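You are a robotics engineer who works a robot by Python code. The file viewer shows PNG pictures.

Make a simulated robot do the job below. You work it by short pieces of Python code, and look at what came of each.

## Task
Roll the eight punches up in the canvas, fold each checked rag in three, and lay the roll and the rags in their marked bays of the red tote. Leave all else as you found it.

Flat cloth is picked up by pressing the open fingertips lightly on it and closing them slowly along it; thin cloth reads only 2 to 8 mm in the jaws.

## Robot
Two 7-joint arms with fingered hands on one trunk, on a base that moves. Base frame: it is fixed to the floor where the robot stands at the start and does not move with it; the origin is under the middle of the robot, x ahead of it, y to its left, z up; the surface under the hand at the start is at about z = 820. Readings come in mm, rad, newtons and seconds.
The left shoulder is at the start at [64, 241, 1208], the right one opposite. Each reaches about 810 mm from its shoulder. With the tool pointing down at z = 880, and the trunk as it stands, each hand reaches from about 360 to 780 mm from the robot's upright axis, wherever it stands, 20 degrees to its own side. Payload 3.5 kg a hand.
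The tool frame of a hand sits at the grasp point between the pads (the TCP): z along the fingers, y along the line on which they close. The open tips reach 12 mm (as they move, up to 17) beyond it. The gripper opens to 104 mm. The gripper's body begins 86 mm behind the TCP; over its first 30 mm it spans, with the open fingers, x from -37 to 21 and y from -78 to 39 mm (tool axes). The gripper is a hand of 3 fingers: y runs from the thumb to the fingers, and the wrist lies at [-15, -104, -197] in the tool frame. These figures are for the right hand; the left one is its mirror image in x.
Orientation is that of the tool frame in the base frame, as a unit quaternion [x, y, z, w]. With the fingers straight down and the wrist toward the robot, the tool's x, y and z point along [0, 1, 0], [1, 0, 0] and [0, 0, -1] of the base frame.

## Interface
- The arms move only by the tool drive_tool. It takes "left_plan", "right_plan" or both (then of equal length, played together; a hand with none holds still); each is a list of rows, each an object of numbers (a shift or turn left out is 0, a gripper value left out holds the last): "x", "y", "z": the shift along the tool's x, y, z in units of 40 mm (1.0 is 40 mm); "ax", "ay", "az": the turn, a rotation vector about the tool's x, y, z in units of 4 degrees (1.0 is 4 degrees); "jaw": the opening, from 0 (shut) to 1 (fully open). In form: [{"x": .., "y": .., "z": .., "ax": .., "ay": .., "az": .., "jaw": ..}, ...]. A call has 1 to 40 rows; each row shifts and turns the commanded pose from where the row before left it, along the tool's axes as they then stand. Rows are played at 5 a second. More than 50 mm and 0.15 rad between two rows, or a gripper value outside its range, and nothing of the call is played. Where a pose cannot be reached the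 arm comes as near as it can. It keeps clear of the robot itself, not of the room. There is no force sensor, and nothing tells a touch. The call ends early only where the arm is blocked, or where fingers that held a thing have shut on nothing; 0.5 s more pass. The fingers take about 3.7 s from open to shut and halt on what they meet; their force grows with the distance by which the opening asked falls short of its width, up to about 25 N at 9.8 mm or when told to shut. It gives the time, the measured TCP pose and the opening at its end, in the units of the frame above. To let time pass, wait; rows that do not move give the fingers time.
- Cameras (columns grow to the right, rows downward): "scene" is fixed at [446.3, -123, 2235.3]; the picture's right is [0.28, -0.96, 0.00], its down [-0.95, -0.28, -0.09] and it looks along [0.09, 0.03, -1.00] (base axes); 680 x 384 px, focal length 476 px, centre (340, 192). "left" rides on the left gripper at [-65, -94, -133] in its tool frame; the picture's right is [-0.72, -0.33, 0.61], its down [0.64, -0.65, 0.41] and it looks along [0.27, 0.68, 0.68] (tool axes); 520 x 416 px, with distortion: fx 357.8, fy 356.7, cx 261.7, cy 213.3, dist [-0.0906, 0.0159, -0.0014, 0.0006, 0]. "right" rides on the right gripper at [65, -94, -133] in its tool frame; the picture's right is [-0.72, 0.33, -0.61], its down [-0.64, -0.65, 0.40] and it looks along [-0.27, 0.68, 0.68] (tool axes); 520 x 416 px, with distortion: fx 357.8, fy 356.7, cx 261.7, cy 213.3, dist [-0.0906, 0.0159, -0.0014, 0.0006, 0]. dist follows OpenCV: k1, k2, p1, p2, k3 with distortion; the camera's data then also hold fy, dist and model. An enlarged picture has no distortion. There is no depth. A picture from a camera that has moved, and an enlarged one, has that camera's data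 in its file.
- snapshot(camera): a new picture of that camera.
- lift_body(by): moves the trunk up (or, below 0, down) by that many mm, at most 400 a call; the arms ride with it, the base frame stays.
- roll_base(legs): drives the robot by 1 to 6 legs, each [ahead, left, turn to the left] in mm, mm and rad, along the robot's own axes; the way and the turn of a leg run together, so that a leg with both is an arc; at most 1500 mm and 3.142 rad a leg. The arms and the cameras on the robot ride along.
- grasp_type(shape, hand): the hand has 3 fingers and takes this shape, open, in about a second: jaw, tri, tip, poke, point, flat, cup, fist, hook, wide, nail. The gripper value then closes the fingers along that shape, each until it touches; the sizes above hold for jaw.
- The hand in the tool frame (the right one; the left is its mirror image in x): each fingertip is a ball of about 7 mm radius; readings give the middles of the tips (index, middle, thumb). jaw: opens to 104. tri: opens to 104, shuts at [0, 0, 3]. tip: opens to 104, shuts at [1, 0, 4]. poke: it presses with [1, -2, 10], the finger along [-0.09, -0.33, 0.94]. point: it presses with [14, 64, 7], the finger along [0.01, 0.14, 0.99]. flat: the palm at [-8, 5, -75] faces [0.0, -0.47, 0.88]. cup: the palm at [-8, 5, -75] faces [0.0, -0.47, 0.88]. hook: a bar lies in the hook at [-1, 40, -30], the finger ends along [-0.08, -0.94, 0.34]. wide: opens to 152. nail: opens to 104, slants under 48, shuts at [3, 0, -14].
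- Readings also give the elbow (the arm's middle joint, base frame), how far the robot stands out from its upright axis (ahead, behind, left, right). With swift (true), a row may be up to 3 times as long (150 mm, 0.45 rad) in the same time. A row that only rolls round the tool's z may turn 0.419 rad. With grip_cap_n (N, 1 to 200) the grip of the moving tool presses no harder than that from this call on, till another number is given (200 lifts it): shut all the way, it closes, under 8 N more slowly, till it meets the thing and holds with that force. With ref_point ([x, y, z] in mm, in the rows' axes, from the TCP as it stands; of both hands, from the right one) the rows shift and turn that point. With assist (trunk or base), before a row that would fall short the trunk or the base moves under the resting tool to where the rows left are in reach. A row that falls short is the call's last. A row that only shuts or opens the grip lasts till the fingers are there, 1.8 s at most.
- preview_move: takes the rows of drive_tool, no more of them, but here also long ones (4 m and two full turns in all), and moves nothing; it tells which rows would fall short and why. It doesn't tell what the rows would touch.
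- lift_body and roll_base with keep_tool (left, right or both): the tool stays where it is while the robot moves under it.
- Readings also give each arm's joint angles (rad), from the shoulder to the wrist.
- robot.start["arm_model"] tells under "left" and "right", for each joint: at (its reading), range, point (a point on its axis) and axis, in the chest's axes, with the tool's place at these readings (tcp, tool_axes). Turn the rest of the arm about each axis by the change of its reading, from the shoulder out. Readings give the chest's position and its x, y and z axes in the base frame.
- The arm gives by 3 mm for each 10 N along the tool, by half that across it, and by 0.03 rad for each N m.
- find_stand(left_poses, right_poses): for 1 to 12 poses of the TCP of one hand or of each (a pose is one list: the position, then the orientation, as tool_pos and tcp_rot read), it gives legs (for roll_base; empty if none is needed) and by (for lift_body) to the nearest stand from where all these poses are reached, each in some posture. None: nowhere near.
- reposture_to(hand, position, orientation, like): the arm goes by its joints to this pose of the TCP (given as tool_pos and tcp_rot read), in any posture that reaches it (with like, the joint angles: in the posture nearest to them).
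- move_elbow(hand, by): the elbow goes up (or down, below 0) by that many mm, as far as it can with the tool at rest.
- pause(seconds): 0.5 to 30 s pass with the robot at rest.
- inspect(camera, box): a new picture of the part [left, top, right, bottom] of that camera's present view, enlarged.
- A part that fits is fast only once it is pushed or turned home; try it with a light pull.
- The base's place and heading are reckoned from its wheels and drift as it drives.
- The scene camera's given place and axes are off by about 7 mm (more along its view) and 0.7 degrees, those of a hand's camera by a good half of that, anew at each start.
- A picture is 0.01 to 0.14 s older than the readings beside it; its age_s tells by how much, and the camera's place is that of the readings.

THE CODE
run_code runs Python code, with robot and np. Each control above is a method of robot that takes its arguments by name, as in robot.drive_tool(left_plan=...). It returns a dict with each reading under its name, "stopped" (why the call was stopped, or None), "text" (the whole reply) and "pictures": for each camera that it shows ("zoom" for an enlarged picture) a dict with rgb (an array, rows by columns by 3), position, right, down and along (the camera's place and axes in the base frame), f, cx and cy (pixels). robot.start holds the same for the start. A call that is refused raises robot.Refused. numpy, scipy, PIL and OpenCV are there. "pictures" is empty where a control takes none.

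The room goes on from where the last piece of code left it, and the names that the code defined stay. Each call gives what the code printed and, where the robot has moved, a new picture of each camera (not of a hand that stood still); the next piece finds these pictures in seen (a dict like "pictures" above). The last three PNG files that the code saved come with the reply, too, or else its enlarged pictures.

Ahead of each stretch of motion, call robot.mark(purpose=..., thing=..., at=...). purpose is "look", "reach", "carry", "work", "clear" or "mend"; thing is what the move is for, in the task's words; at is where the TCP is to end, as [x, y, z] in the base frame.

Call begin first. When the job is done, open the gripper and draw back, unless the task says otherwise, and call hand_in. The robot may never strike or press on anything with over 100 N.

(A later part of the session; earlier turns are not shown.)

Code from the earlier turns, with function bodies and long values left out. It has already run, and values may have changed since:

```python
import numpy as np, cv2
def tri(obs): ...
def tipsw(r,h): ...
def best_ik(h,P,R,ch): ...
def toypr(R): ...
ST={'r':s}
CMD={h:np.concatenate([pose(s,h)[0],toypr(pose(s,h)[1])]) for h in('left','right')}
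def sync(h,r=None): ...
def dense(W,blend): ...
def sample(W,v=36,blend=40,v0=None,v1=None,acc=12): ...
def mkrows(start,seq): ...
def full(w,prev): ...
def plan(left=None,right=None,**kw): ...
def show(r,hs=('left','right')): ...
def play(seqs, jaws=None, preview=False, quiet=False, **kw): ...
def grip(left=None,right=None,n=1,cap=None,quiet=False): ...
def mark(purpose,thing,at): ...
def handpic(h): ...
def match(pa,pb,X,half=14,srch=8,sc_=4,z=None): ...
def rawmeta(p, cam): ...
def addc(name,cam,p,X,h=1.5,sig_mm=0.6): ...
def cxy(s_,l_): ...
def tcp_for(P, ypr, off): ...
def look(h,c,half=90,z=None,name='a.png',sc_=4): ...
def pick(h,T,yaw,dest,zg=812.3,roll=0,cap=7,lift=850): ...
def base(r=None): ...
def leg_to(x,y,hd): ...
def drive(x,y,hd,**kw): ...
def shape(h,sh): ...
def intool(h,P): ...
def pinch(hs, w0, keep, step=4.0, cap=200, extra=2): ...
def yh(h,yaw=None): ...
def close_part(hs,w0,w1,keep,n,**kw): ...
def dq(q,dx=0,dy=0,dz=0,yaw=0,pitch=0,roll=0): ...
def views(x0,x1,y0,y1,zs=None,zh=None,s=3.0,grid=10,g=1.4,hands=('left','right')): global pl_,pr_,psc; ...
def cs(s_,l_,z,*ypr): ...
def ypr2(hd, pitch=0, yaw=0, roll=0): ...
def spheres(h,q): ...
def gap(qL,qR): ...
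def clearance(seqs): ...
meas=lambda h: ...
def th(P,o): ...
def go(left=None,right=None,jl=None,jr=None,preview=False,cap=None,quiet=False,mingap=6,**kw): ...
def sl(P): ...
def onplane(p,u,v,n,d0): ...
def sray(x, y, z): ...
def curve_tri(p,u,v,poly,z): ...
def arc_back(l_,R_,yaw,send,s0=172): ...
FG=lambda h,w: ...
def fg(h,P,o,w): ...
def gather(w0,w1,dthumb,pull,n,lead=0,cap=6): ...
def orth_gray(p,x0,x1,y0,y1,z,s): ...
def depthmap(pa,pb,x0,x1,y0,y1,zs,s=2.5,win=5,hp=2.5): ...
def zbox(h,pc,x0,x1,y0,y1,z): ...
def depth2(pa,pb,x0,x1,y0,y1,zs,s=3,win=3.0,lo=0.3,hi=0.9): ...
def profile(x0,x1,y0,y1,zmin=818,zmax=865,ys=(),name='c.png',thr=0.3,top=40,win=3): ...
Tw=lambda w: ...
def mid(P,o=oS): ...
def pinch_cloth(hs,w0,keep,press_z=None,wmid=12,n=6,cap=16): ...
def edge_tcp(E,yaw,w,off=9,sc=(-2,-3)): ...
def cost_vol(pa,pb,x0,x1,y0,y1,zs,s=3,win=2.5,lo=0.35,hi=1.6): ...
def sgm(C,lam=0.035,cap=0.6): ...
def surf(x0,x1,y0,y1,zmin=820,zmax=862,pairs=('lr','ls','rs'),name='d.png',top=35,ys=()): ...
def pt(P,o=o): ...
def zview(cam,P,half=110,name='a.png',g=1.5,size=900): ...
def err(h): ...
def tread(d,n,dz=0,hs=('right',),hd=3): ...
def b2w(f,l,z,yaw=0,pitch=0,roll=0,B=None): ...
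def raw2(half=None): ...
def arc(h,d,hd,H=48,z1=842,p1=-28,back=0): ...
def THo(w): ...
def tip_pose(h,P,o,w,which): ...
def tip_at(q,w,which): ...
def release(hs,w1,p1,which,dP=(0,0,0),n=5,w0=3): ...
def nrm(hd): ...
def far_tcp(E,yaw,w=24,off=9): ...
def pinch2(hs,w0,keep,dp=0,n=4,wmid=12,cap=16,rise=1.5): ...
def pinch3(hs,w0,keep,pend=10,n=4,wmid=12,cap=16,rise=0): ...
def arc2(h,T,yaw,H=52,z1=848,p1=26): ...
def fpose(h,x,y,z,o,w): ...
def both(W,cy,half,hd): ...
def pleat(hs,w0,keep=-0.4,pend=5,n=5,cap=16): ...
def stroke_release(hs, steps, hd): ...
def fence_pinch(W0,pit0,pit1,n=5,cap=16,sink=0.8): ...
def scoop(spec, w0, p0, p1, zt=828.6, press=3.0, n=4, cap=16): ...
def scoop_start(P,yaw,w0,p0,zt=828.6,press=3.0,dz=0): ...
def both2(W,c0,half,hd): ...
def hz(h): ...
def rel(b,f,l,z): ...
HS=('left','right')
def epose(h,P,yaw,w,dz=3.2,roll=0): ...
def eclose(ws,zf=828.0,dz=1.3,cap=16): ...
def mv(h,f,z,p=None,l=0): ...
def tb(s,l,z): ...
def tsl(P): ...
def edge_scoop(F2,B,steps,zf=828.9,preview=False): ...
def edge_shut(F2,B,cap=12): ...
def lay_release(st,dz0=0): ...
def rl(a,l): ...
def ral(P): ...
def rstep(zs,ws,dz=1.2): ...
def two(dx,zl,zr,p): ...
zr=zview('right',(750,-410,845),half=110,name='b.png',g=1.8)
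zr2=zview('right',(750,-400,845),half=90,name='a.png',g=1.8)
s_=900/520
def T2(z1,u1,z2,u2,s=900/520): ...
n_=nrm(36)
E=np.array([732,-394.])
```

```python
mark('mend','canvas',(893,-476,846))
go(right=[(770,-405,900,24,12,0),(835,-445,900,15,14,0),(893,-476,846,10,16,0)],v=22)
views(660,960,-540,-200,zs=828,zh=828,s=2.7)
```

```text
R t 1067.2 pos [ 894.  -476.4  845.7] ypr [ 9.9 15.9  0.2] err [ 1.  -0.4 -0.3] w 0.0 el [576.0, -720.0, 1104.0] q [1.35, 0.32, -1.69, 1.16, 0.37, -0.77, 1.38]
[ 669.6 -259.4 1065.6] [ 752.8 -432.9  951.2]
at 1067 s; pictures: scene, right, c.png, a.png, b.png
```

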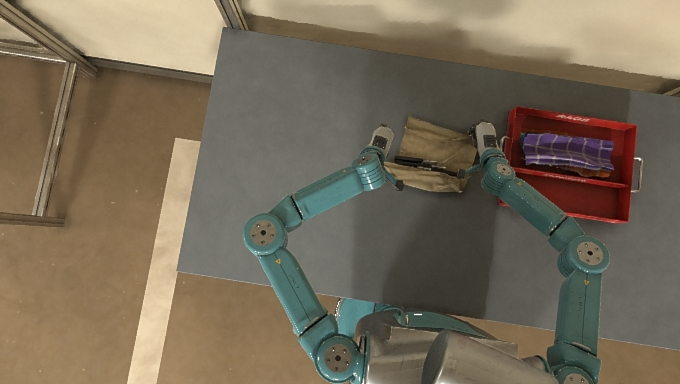

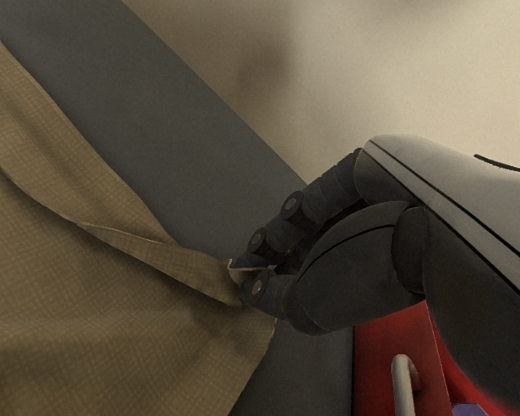

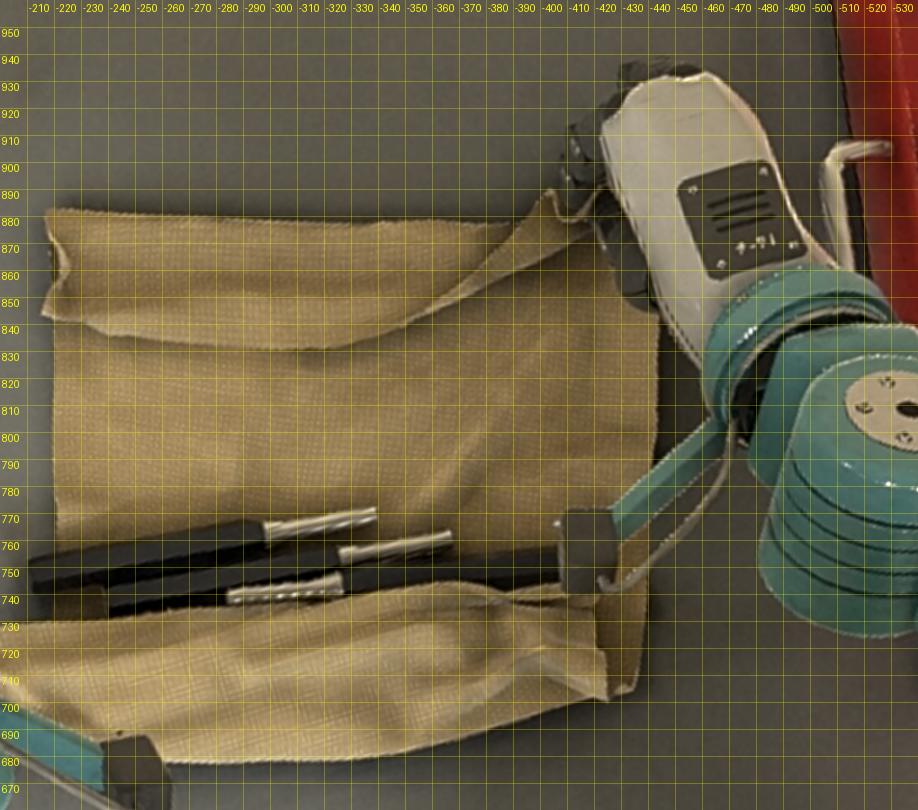

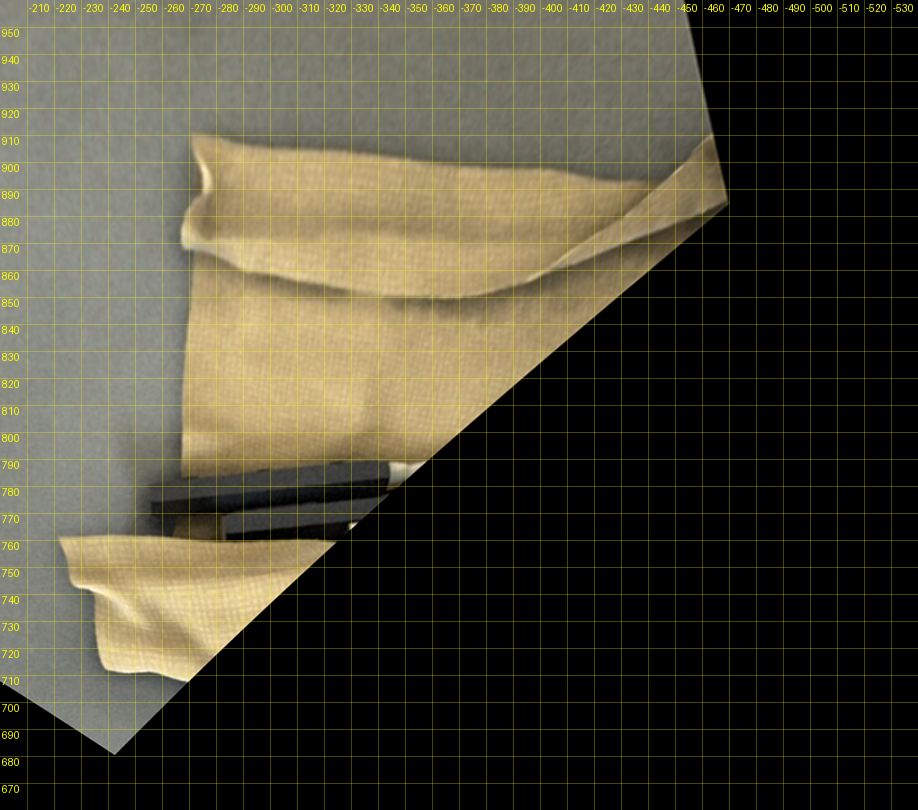

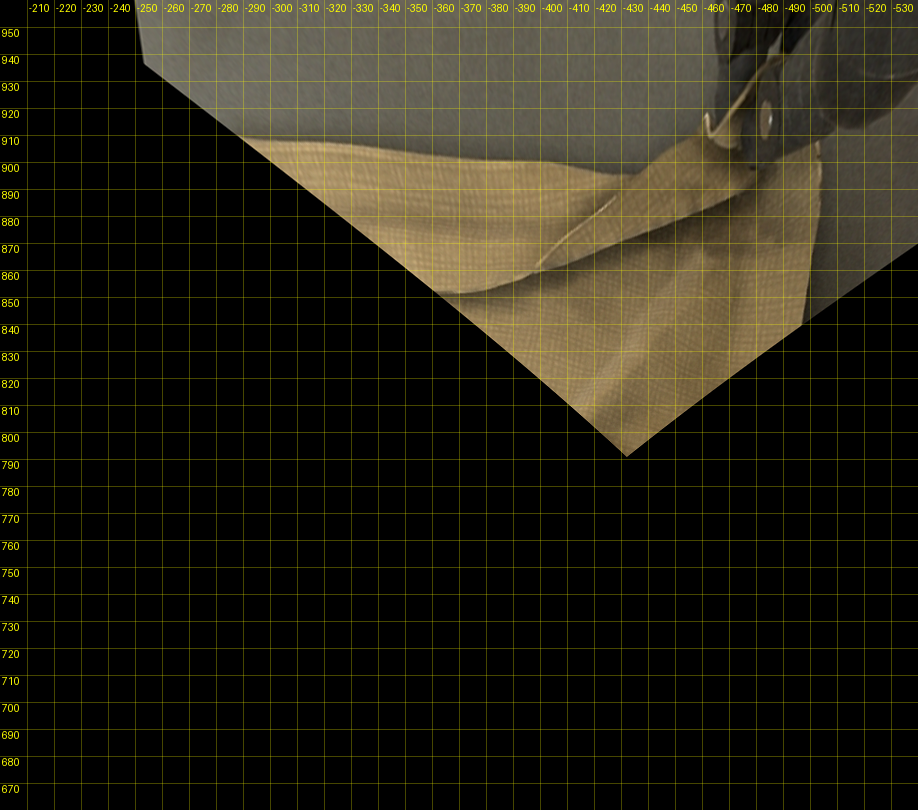

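```python
mark('clear','canvas',(868,-478,846))
go(right=[(868,-478,846,4,6,0)],v=10,quiet=True)
grip(right=30,n=2,quiet=True)
mark('mend','canvas',(735,-455,900))
go(left=[(760,-215,925,-3,1,0),(735,-240,905,-2,1,0)],right=[(866,-480,895,4,3,0),(735,-458,905,6,1,0)],v=26)
views(660,900,-520,-200,zs=835,zh=836,s=3.0)
```

```text
L t 1072.6 pos [ 735.6 -240.2  904.7] ypr [-2.1  1.1 -0.1] err [ 0.6 -0.2 -0.3] w 35.6 el [469.0, 6.0, 1141.0] q [1.42, 0.74, -1.57, 1.87, 0.7, -1.14, 1.2]
R t 1072.6 pos [ 735.8 -458.2  905. ] ypr [5.7 1.1 0. ] err [ 0.8 -0.2  0. ] w 30.8 el [582.0, -756.0, 1147.0] q [1.5, 0.44, -1.69, 1.83, 0.67, -1.35, 1.53]
[ 637.7 -300.3 1035.5] [ 629.4 -401.2 1040.2]
at 1073 s; pictures: scene, right, left, c.png, a.png, b.png
```

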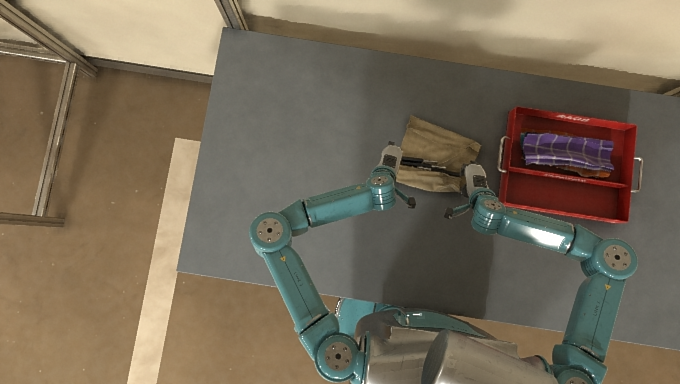

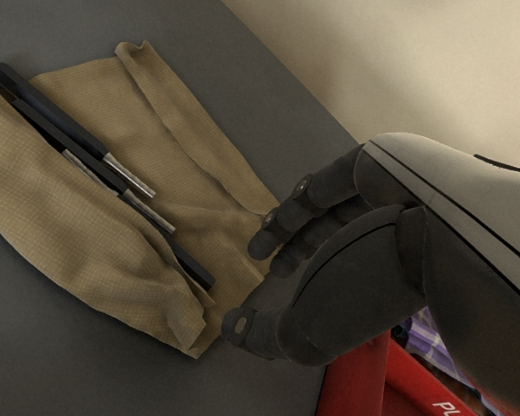

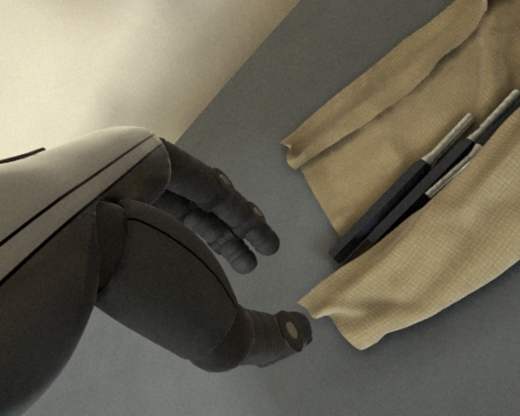

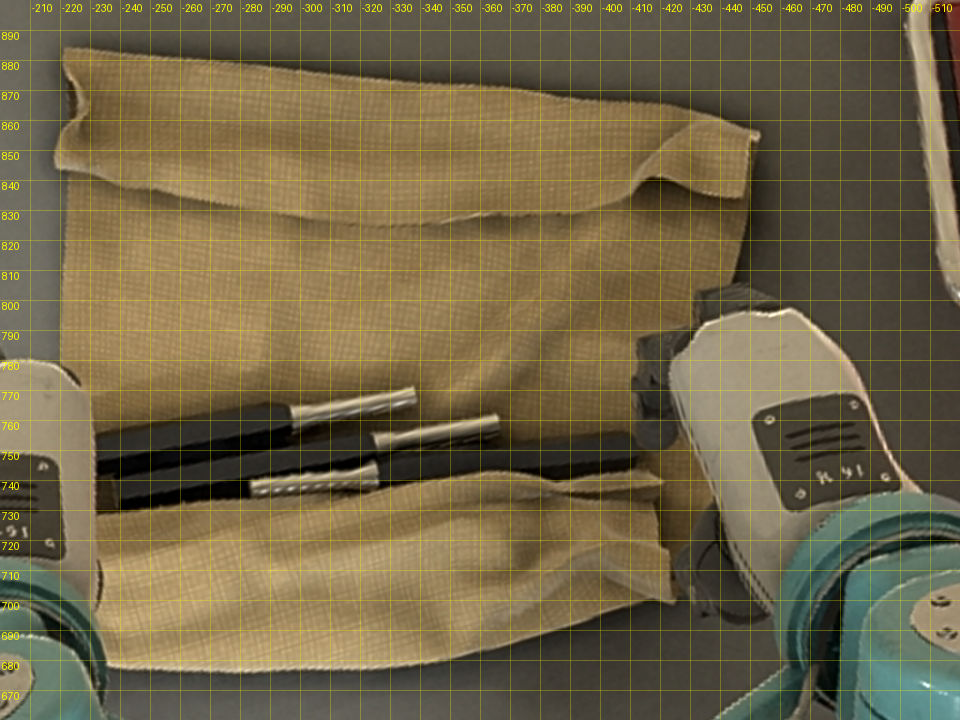

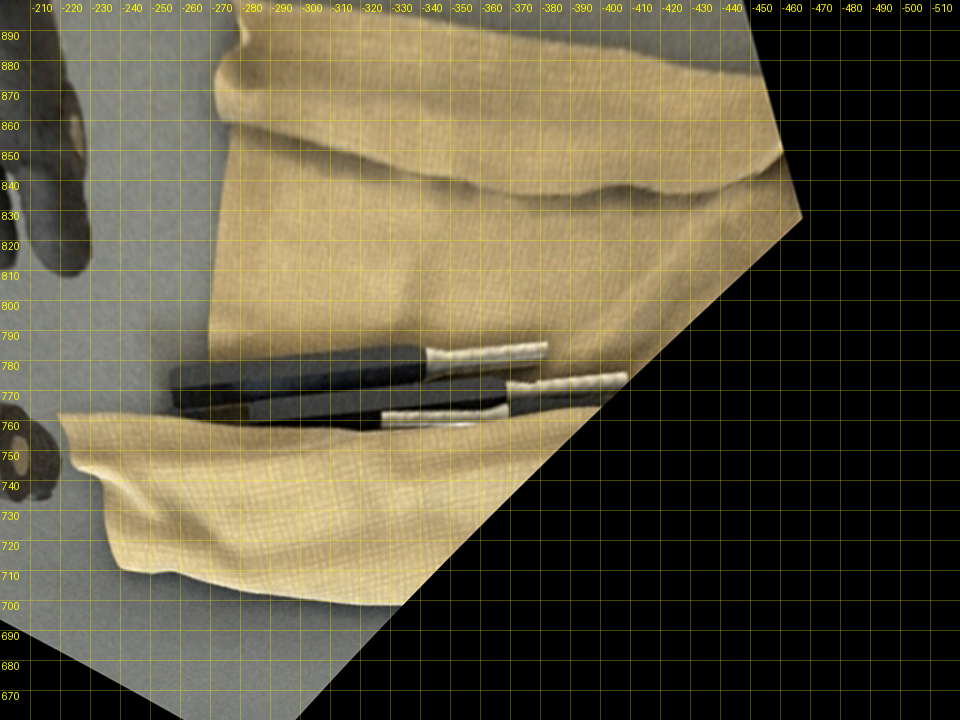

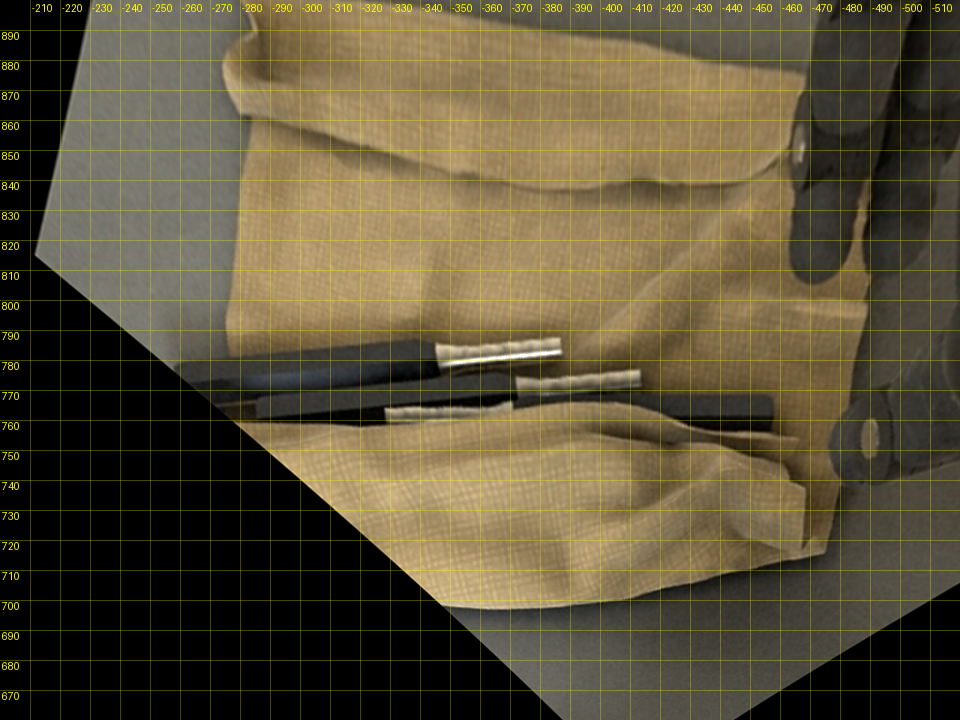

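```python
zr=zview('right',(738,-445,840),half=70,name='b.png',g=1.9)
zl=zview('left',(738,-250,840),half=70,name='a.png',g=1.5)
zs=zview('scene',(720,-330,840),half=45,name='c.png',g=1.3)
```

```text
right [np.float64(111.81484599686706), np.float64(242.1201091633393), np.float64(251.81484599686706), np.float64(354.1201091633393)] (417, 520, 3) 1.7307692307692308
left [np.float64(276.4806059697133), np.float64(244.36109447727404), np.float64(416.4806059697133), np.float64(356.36109447727404)] (417, 520, 3) 1.7307692307692308
scene [np.float64(385.49325050008576), np.float64(140.53885098586366), np.float64(475.49325050008576), np.float64(212.53885098586366)] (384, 680, 3) 1.3235294117647058
at 1073 s; pictures: b.png, a.png, c.png
```

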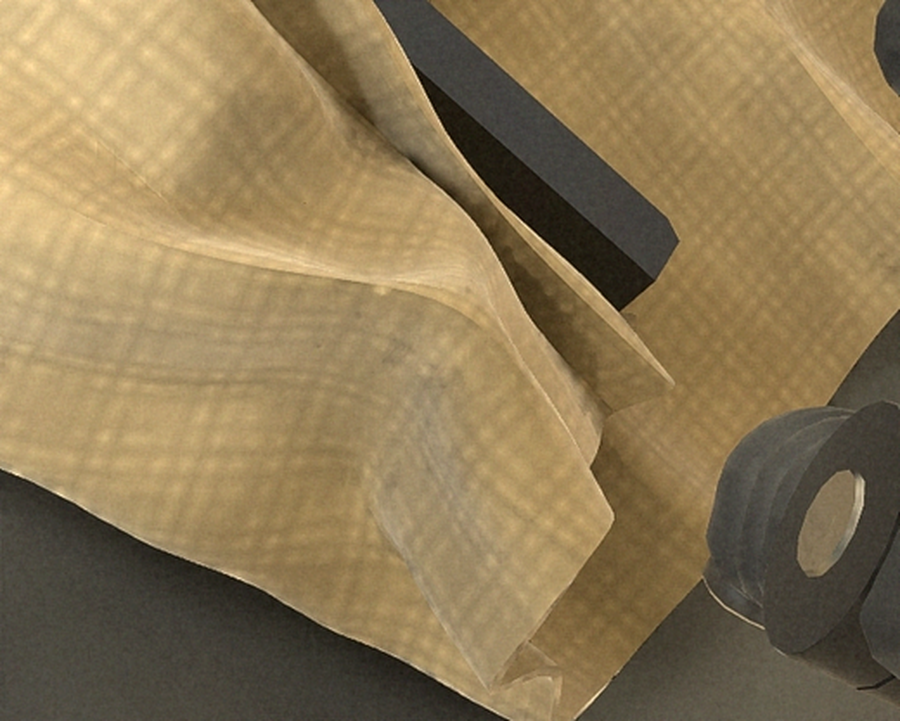

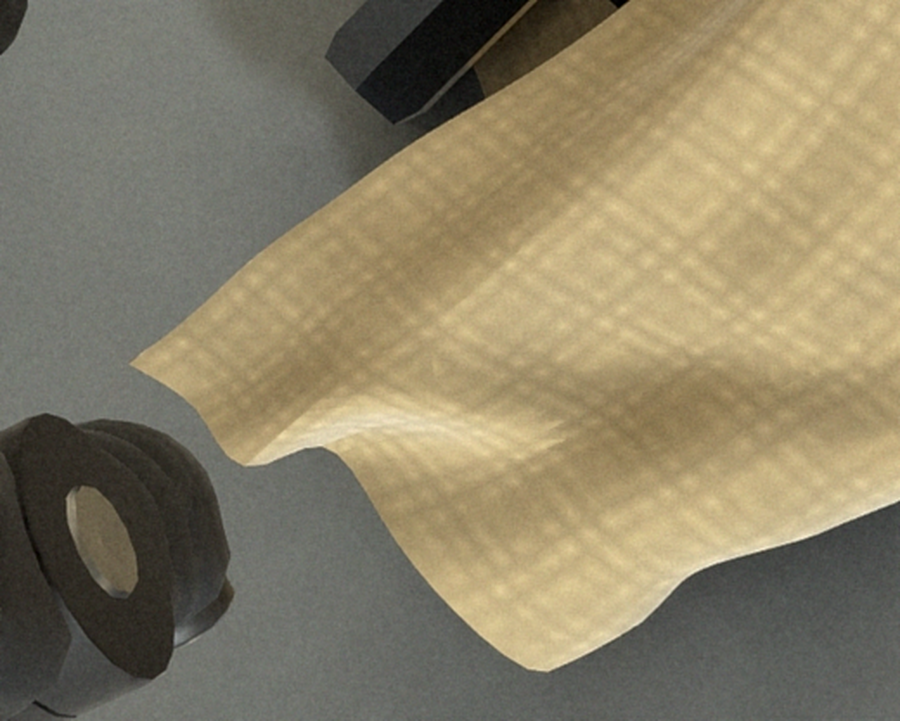

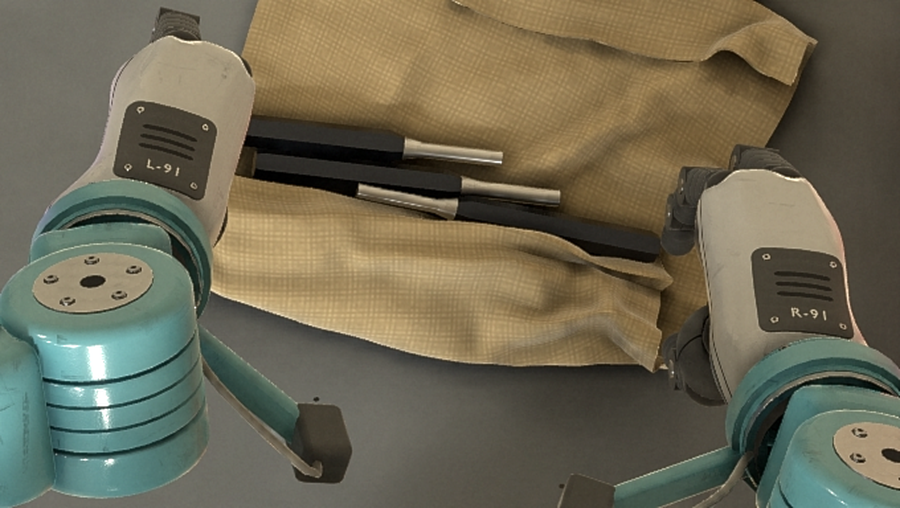

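```python
mark('mend','canvas',(742,-243,849))
go(left=[(746,-241,872,-1,-6,0),(746,-242,851,0,-6,0)],right=[(734,-446,878,4,-2,0),(734,-445,853,4,-2,0)],jl=30,jr=38,v=12,blend=8,v1=3,quiet=True)
play({'left':np.array([dq(CMD['left'],-1.5*k,0,0) for k in(1,2,3)]),'right':np.array([CMD['right']]*3)},{'left':{0:24,1:18,2:12},'right':{0:29,1:20,2:12}},quiet=True,grip_cap_n=16)
grip(left=0,right=0,n=3,cap=16)
go(left=[dq(CMD['left'],-12,0,16)],right=[dq(CMD['right'],-10,0,14)],v=8)
for h in HS: print(ST['r'][h+'_fingertips'])
raw2(110)
```

```text
L t 1077.6 pos [ 741.8 -241.7  850.7] ypr [ 0.  -6.   0.2] err [ 0.3  0.3 -0.3] w 1.8 el [483.0, -19.0, 1123.0] q [1.36, 0.64, -1.61, 1.66, 0.78, -1.09, 1.14]
R t 1077.6 pos [ 734.4 -444.9  853.2] ypr [ 3.8 -1.9  0.1] err [0.4 0.1 0.2] w 0.0 el [579.0, -733.0, 1119.0] q [1.4, 0.36, -1.71, 1.68, 0.64, -1.3, 1.54]
L t 1078.7 pos [ 729.6 -242.2  866.7] ypr [ 0.  -6.   0.2] err [ 0.1 -0.2 -0.3] w 0.2 el [478.0, -10.0, 1129.0] q [1.38, 0.68, -1.6, 1.75, 0.78, -1.14, 1.16]
R t 1078.7 pos [ 724.9 -444.8  867.5] ypr [ 3.8 -1.9  0.1] err [0.9 0.2 0.5] w 0.0 el [580.0, -737.0, 1124.0] q [1.41, 0.38, -1.69, 1.74, 0.65, -1.35, 1.55]
[[-7.9, 6.9, 4.4], [11.4, 4.0, 3.5], [-1.1, -6.2, 2.2]]
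[[2.1, 4.6, 4.5], [-11.4, 2.0, 4.5], [-0.7, -8.0, 3.0]]
left [np.float64(161.8517526436092), np.float64(195.6888766680529), np.float64(381.8517526436092), np.float64(371.6888766680529)] (417, 520, 3) 1.3461538461538463
right [np.float64(147.8765916071323), np.float64(196.10730177469435), np.float64(367.8765916071323), np.float64(372.10730177469435)] (417, 520, 3) 1.3461538461538463
at 1079 s; pictures: scene, right, left, a.png, b.png
```

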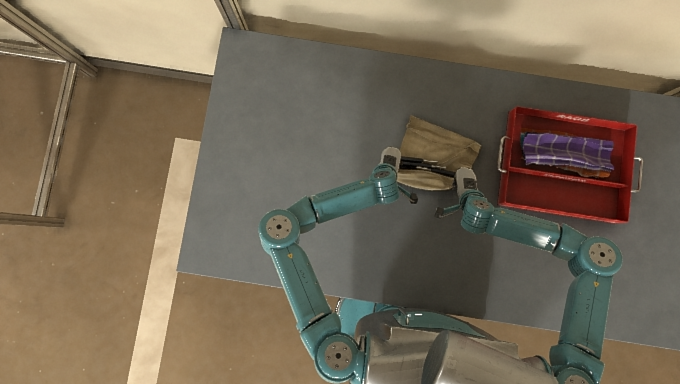

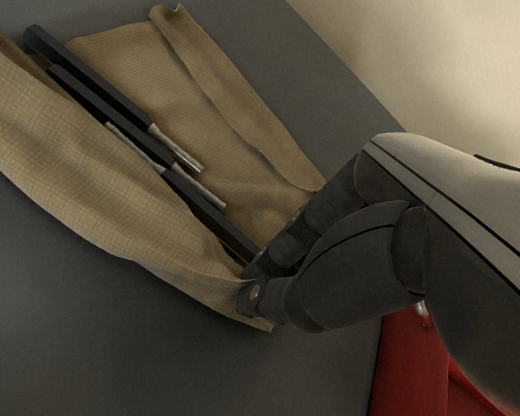

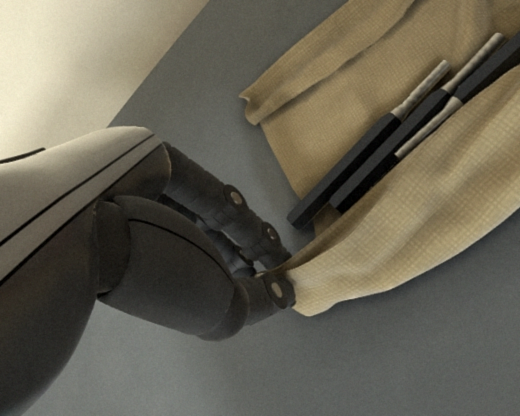

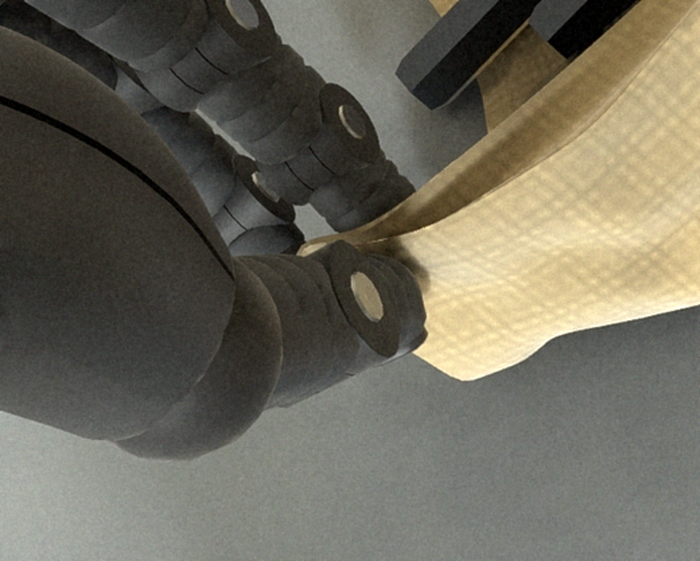

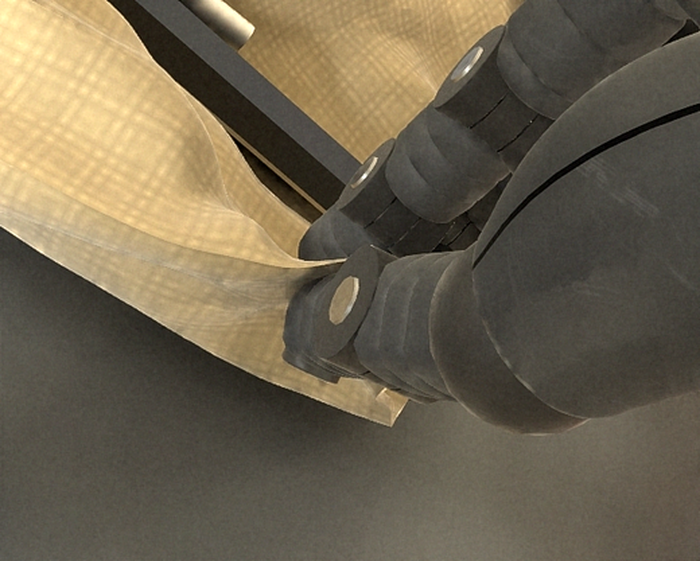

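```python
mark('mend','canvas',(650,-252,846))
go(left=[(700,-246,880,0,-2,0),(665,-251,868,-1,2,0),(645,-254,846,-2,4,0)],right=[(700,-446,880,2,0,0),(668,-448,868,1,2,0),(648,-450,846,0,4,0)],v=14)
views(600,900,-520,-200,zs=828,zh=830,s=3.0)
```

```text
L t 1080.9 pos [ 645.1 -253.5  845.8] ypr [-2.   3.8 -0.3] err [ 0.1  0.5 -0.2] w 0.2 el [434.0, 22.0, 1102.0] q [1.22, 0.83, -1.67, 2.15, 0.32, -1.23, 1.47]
R t 1080.9 pos [ 649.  -449.9  846.3] ypr [-0.   3.8  0.2] err [1.  0.1 0.3] w 0.0 el [571.0, -736.0, 1097.0] q [1.33, 0.37, -1.81, 2.01, 0.41, -1.59, 1.87]
[ 541.5 -313.2  972.3] [ 542.4 -383.   976.9]
at 1081 s; pictures: scene, right, left, c.png, a.png, b.png
```

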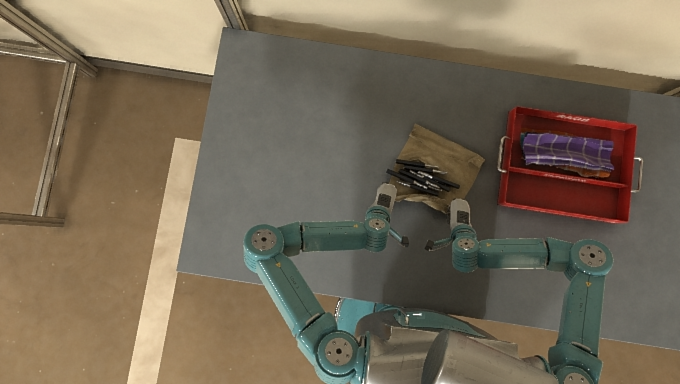

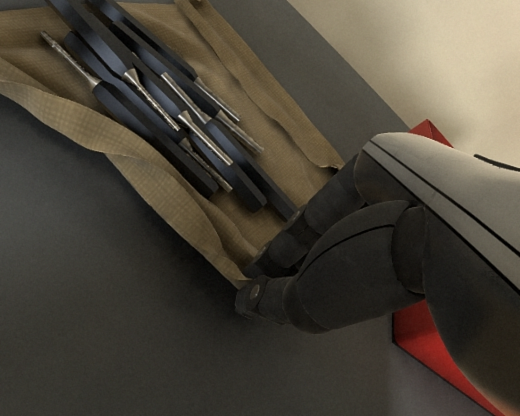

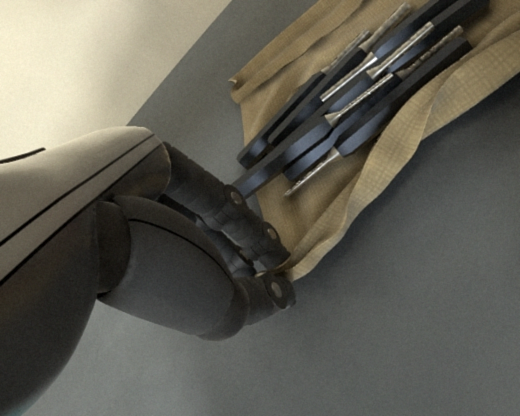

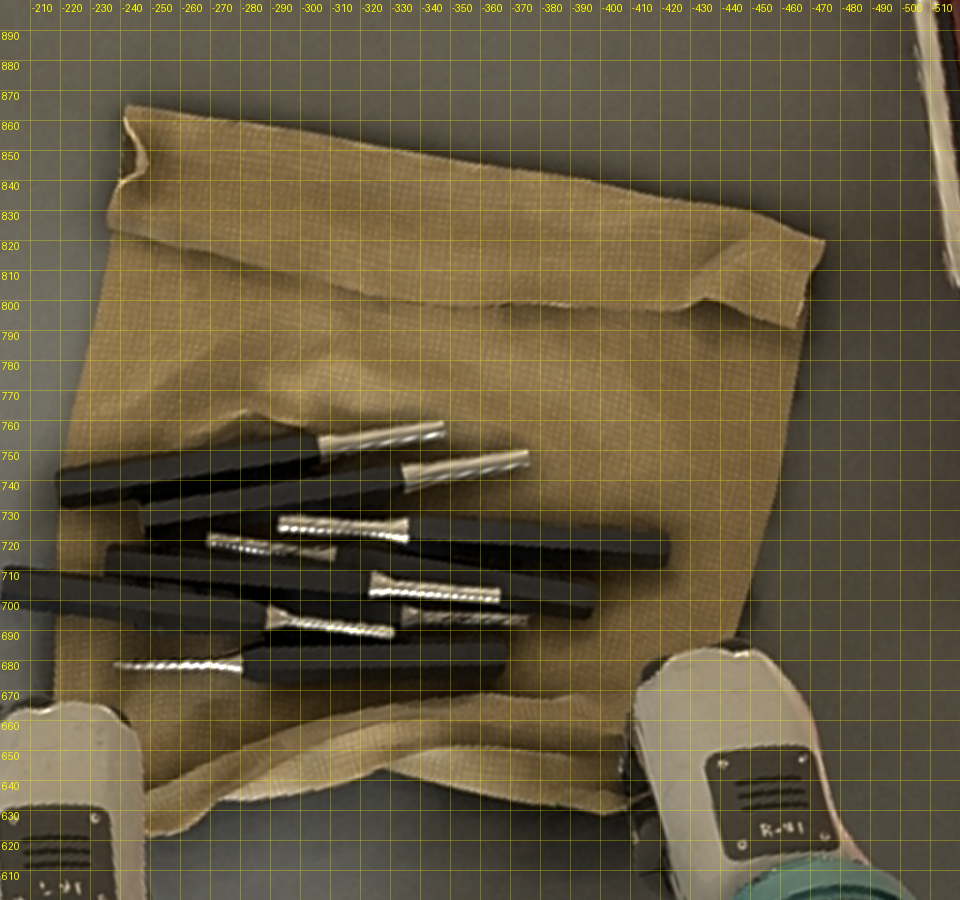

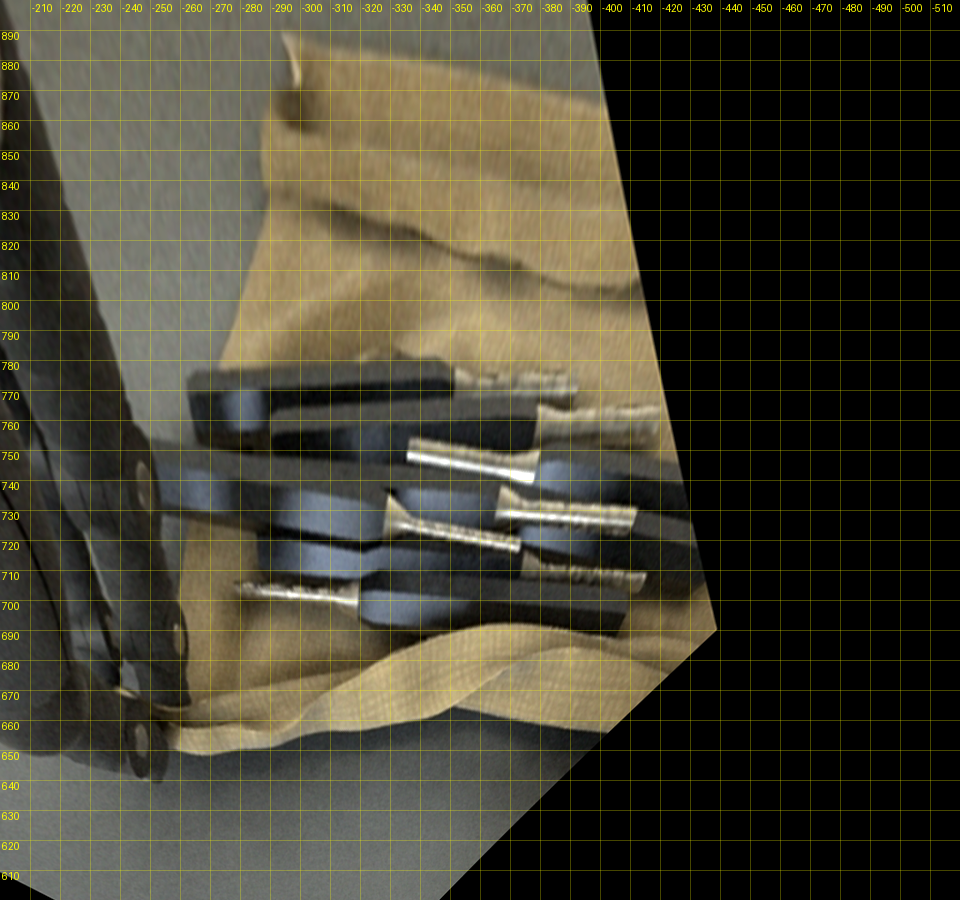

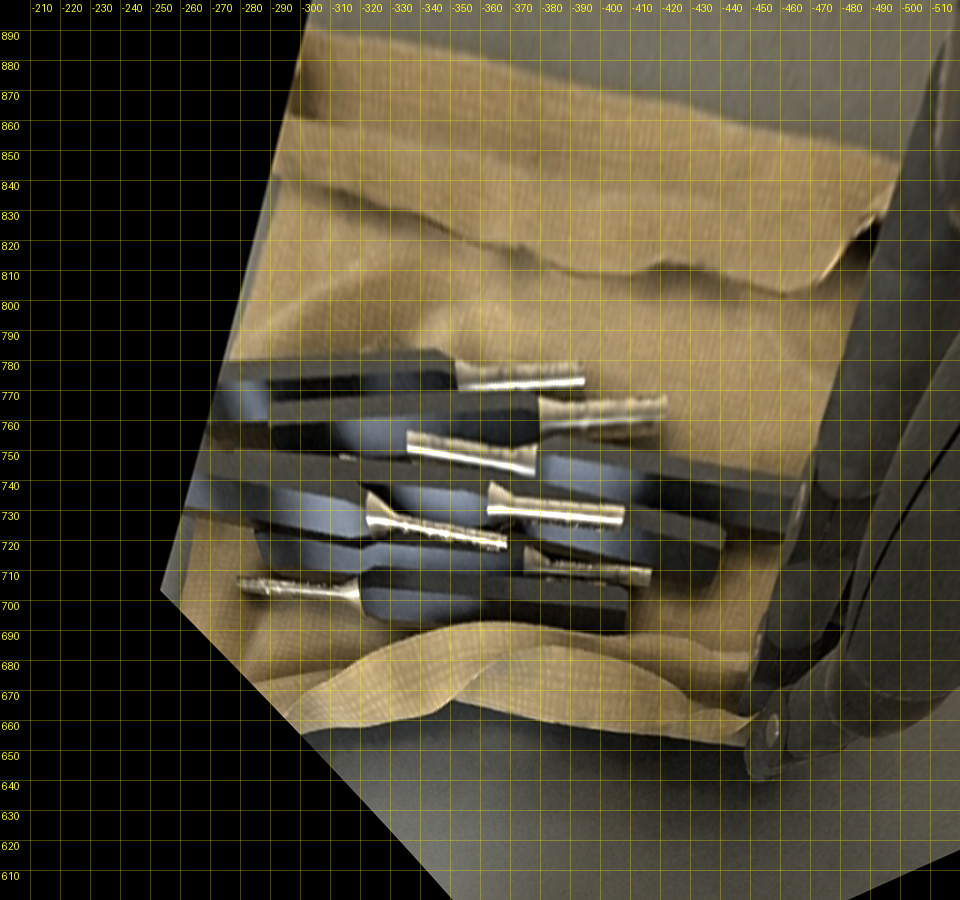

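```python
mark('clear','canvas',(640,-254,840))
go(left=[(640,-254,838,-3,4,0)],right=[(642,-451,838,-2,4,0)],v=6,quiet=True)
release(HS,26,4,'f',n=3)
mark('mend','punches',(735,-225,880))
seq=plan([(622,-250,875,-5,2,0),(690,-228,895,-45,0,0),(735,-222,885,-85,0,0)],[(624,-454,875,0,2,0),(680,-490,900,30,0,0),(725,-505,905,55,0,0)])
print(len(seq['left']),clearance(seq))
go(left=[(622,-250,875,-5,2,0),(690,-228,895,-45,0,0),(735,-222,885,-85,0,0)],right=[(624,-454,875,0,2,0),(680,-490,900,30,0,0),(725,-505,905,55,0,0)],preview=True)
```

```text
L t 1083.3 pos [ 628.4 -253.   837.2] ypr [-3.   4.2 -0.1] err [-0.1  0.4  0. ] w 26.4 el [425.0, 26.0, 1095.0] q [1.18, 0.85, -1.69, 2.19, 0.26, -1.23, 1.48]
R t 1083.3 pos [ 630.5 -450.6  837.6] ypr [-1.9  3.8 -0. ] err [-0.  -0.   0.4] w 26.8 el [567.0, -730.0, 1085.0] q [1.29, 0.35, -1.82, 2.03, 0.38, -1.66, 1.92]
[[650.0, -260.0, 835.0], [650.0, -243.0, 834.0], [606.0, -252.0, 833.0]]
[[653.0, -445.0, 834.0], [651.0, -463.0, 835.0], [609.0, -450.0, 834.0]]
15 ((np.float64(32.4), (np.int64(0), np.int64(0))), 0, 15)
15 rows; every row is in reach
left fingertips at the last pose, as now bent (base frame): [[731.0, -243.0, 880.0], [748.0, -241.0, 880.0], [733.0, -199.0, 881.0]]
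right fingertips at the last pose, as now bent (base frame): [[733.0, -484.0, 901.0], [746.0, -495.0, 901.0], [713.0, -523.0, 902.0]]
at 1083 s; pictures: scene, right, left
```

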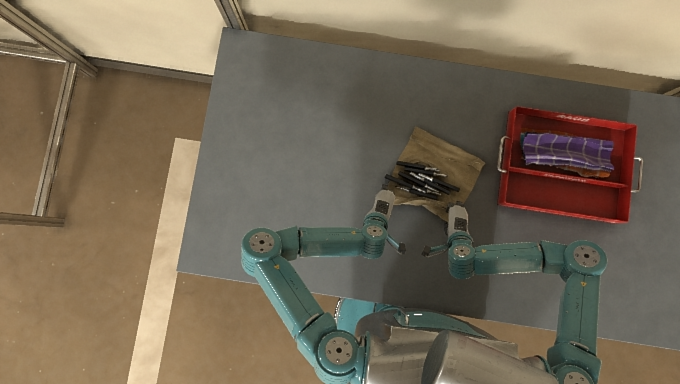

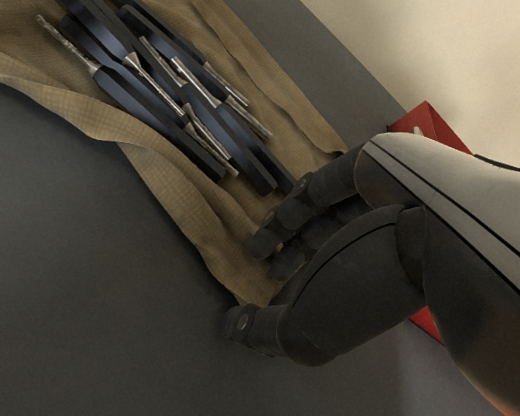

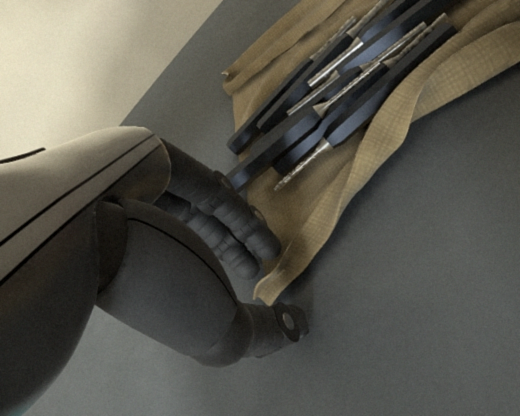

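```python
go(left=[(622,-250,872,-5,2,0),(690,-222,888,-18,0,0),(722,-218,880,-26,0,0)],right=[(624,-454,872,0,2,0),(690,-488,888,10,0,0),(722,-492,880,16,0,0)],jl={4:3},jr={4:3},v=22)
views(620,880,-520,-200,zs=832,zh=834,s=3.0)
```

```text
L t 1086.3 pos [ 721.5 -217.4  879. ] ypr [-25.8  -0.   -0.3] err [-0.5  0.6 -1. ] w 3.0 el [445.0, 32.0, 1156.0] q [1.48, 0.87, -1.72, 1.8, 0.97, -0.74, 0.65]
R t 1086.3 pos [ 723.  -492.4  880.5] ypr [16.   0.1 -0.2] err [ 1.  -0.4  0.5] w 2.2 el [565.0, -800.0, 1146.0] q [1.48, 0.6, -1.75, 1.91, 0.64, -1.16, 1.38]
[ 610.3 -233.3 1011.9] [ 610.1 -454.4 1017.2]
at 1086 s; pictures: scene, right, left, c.png, a.png, b.png
```

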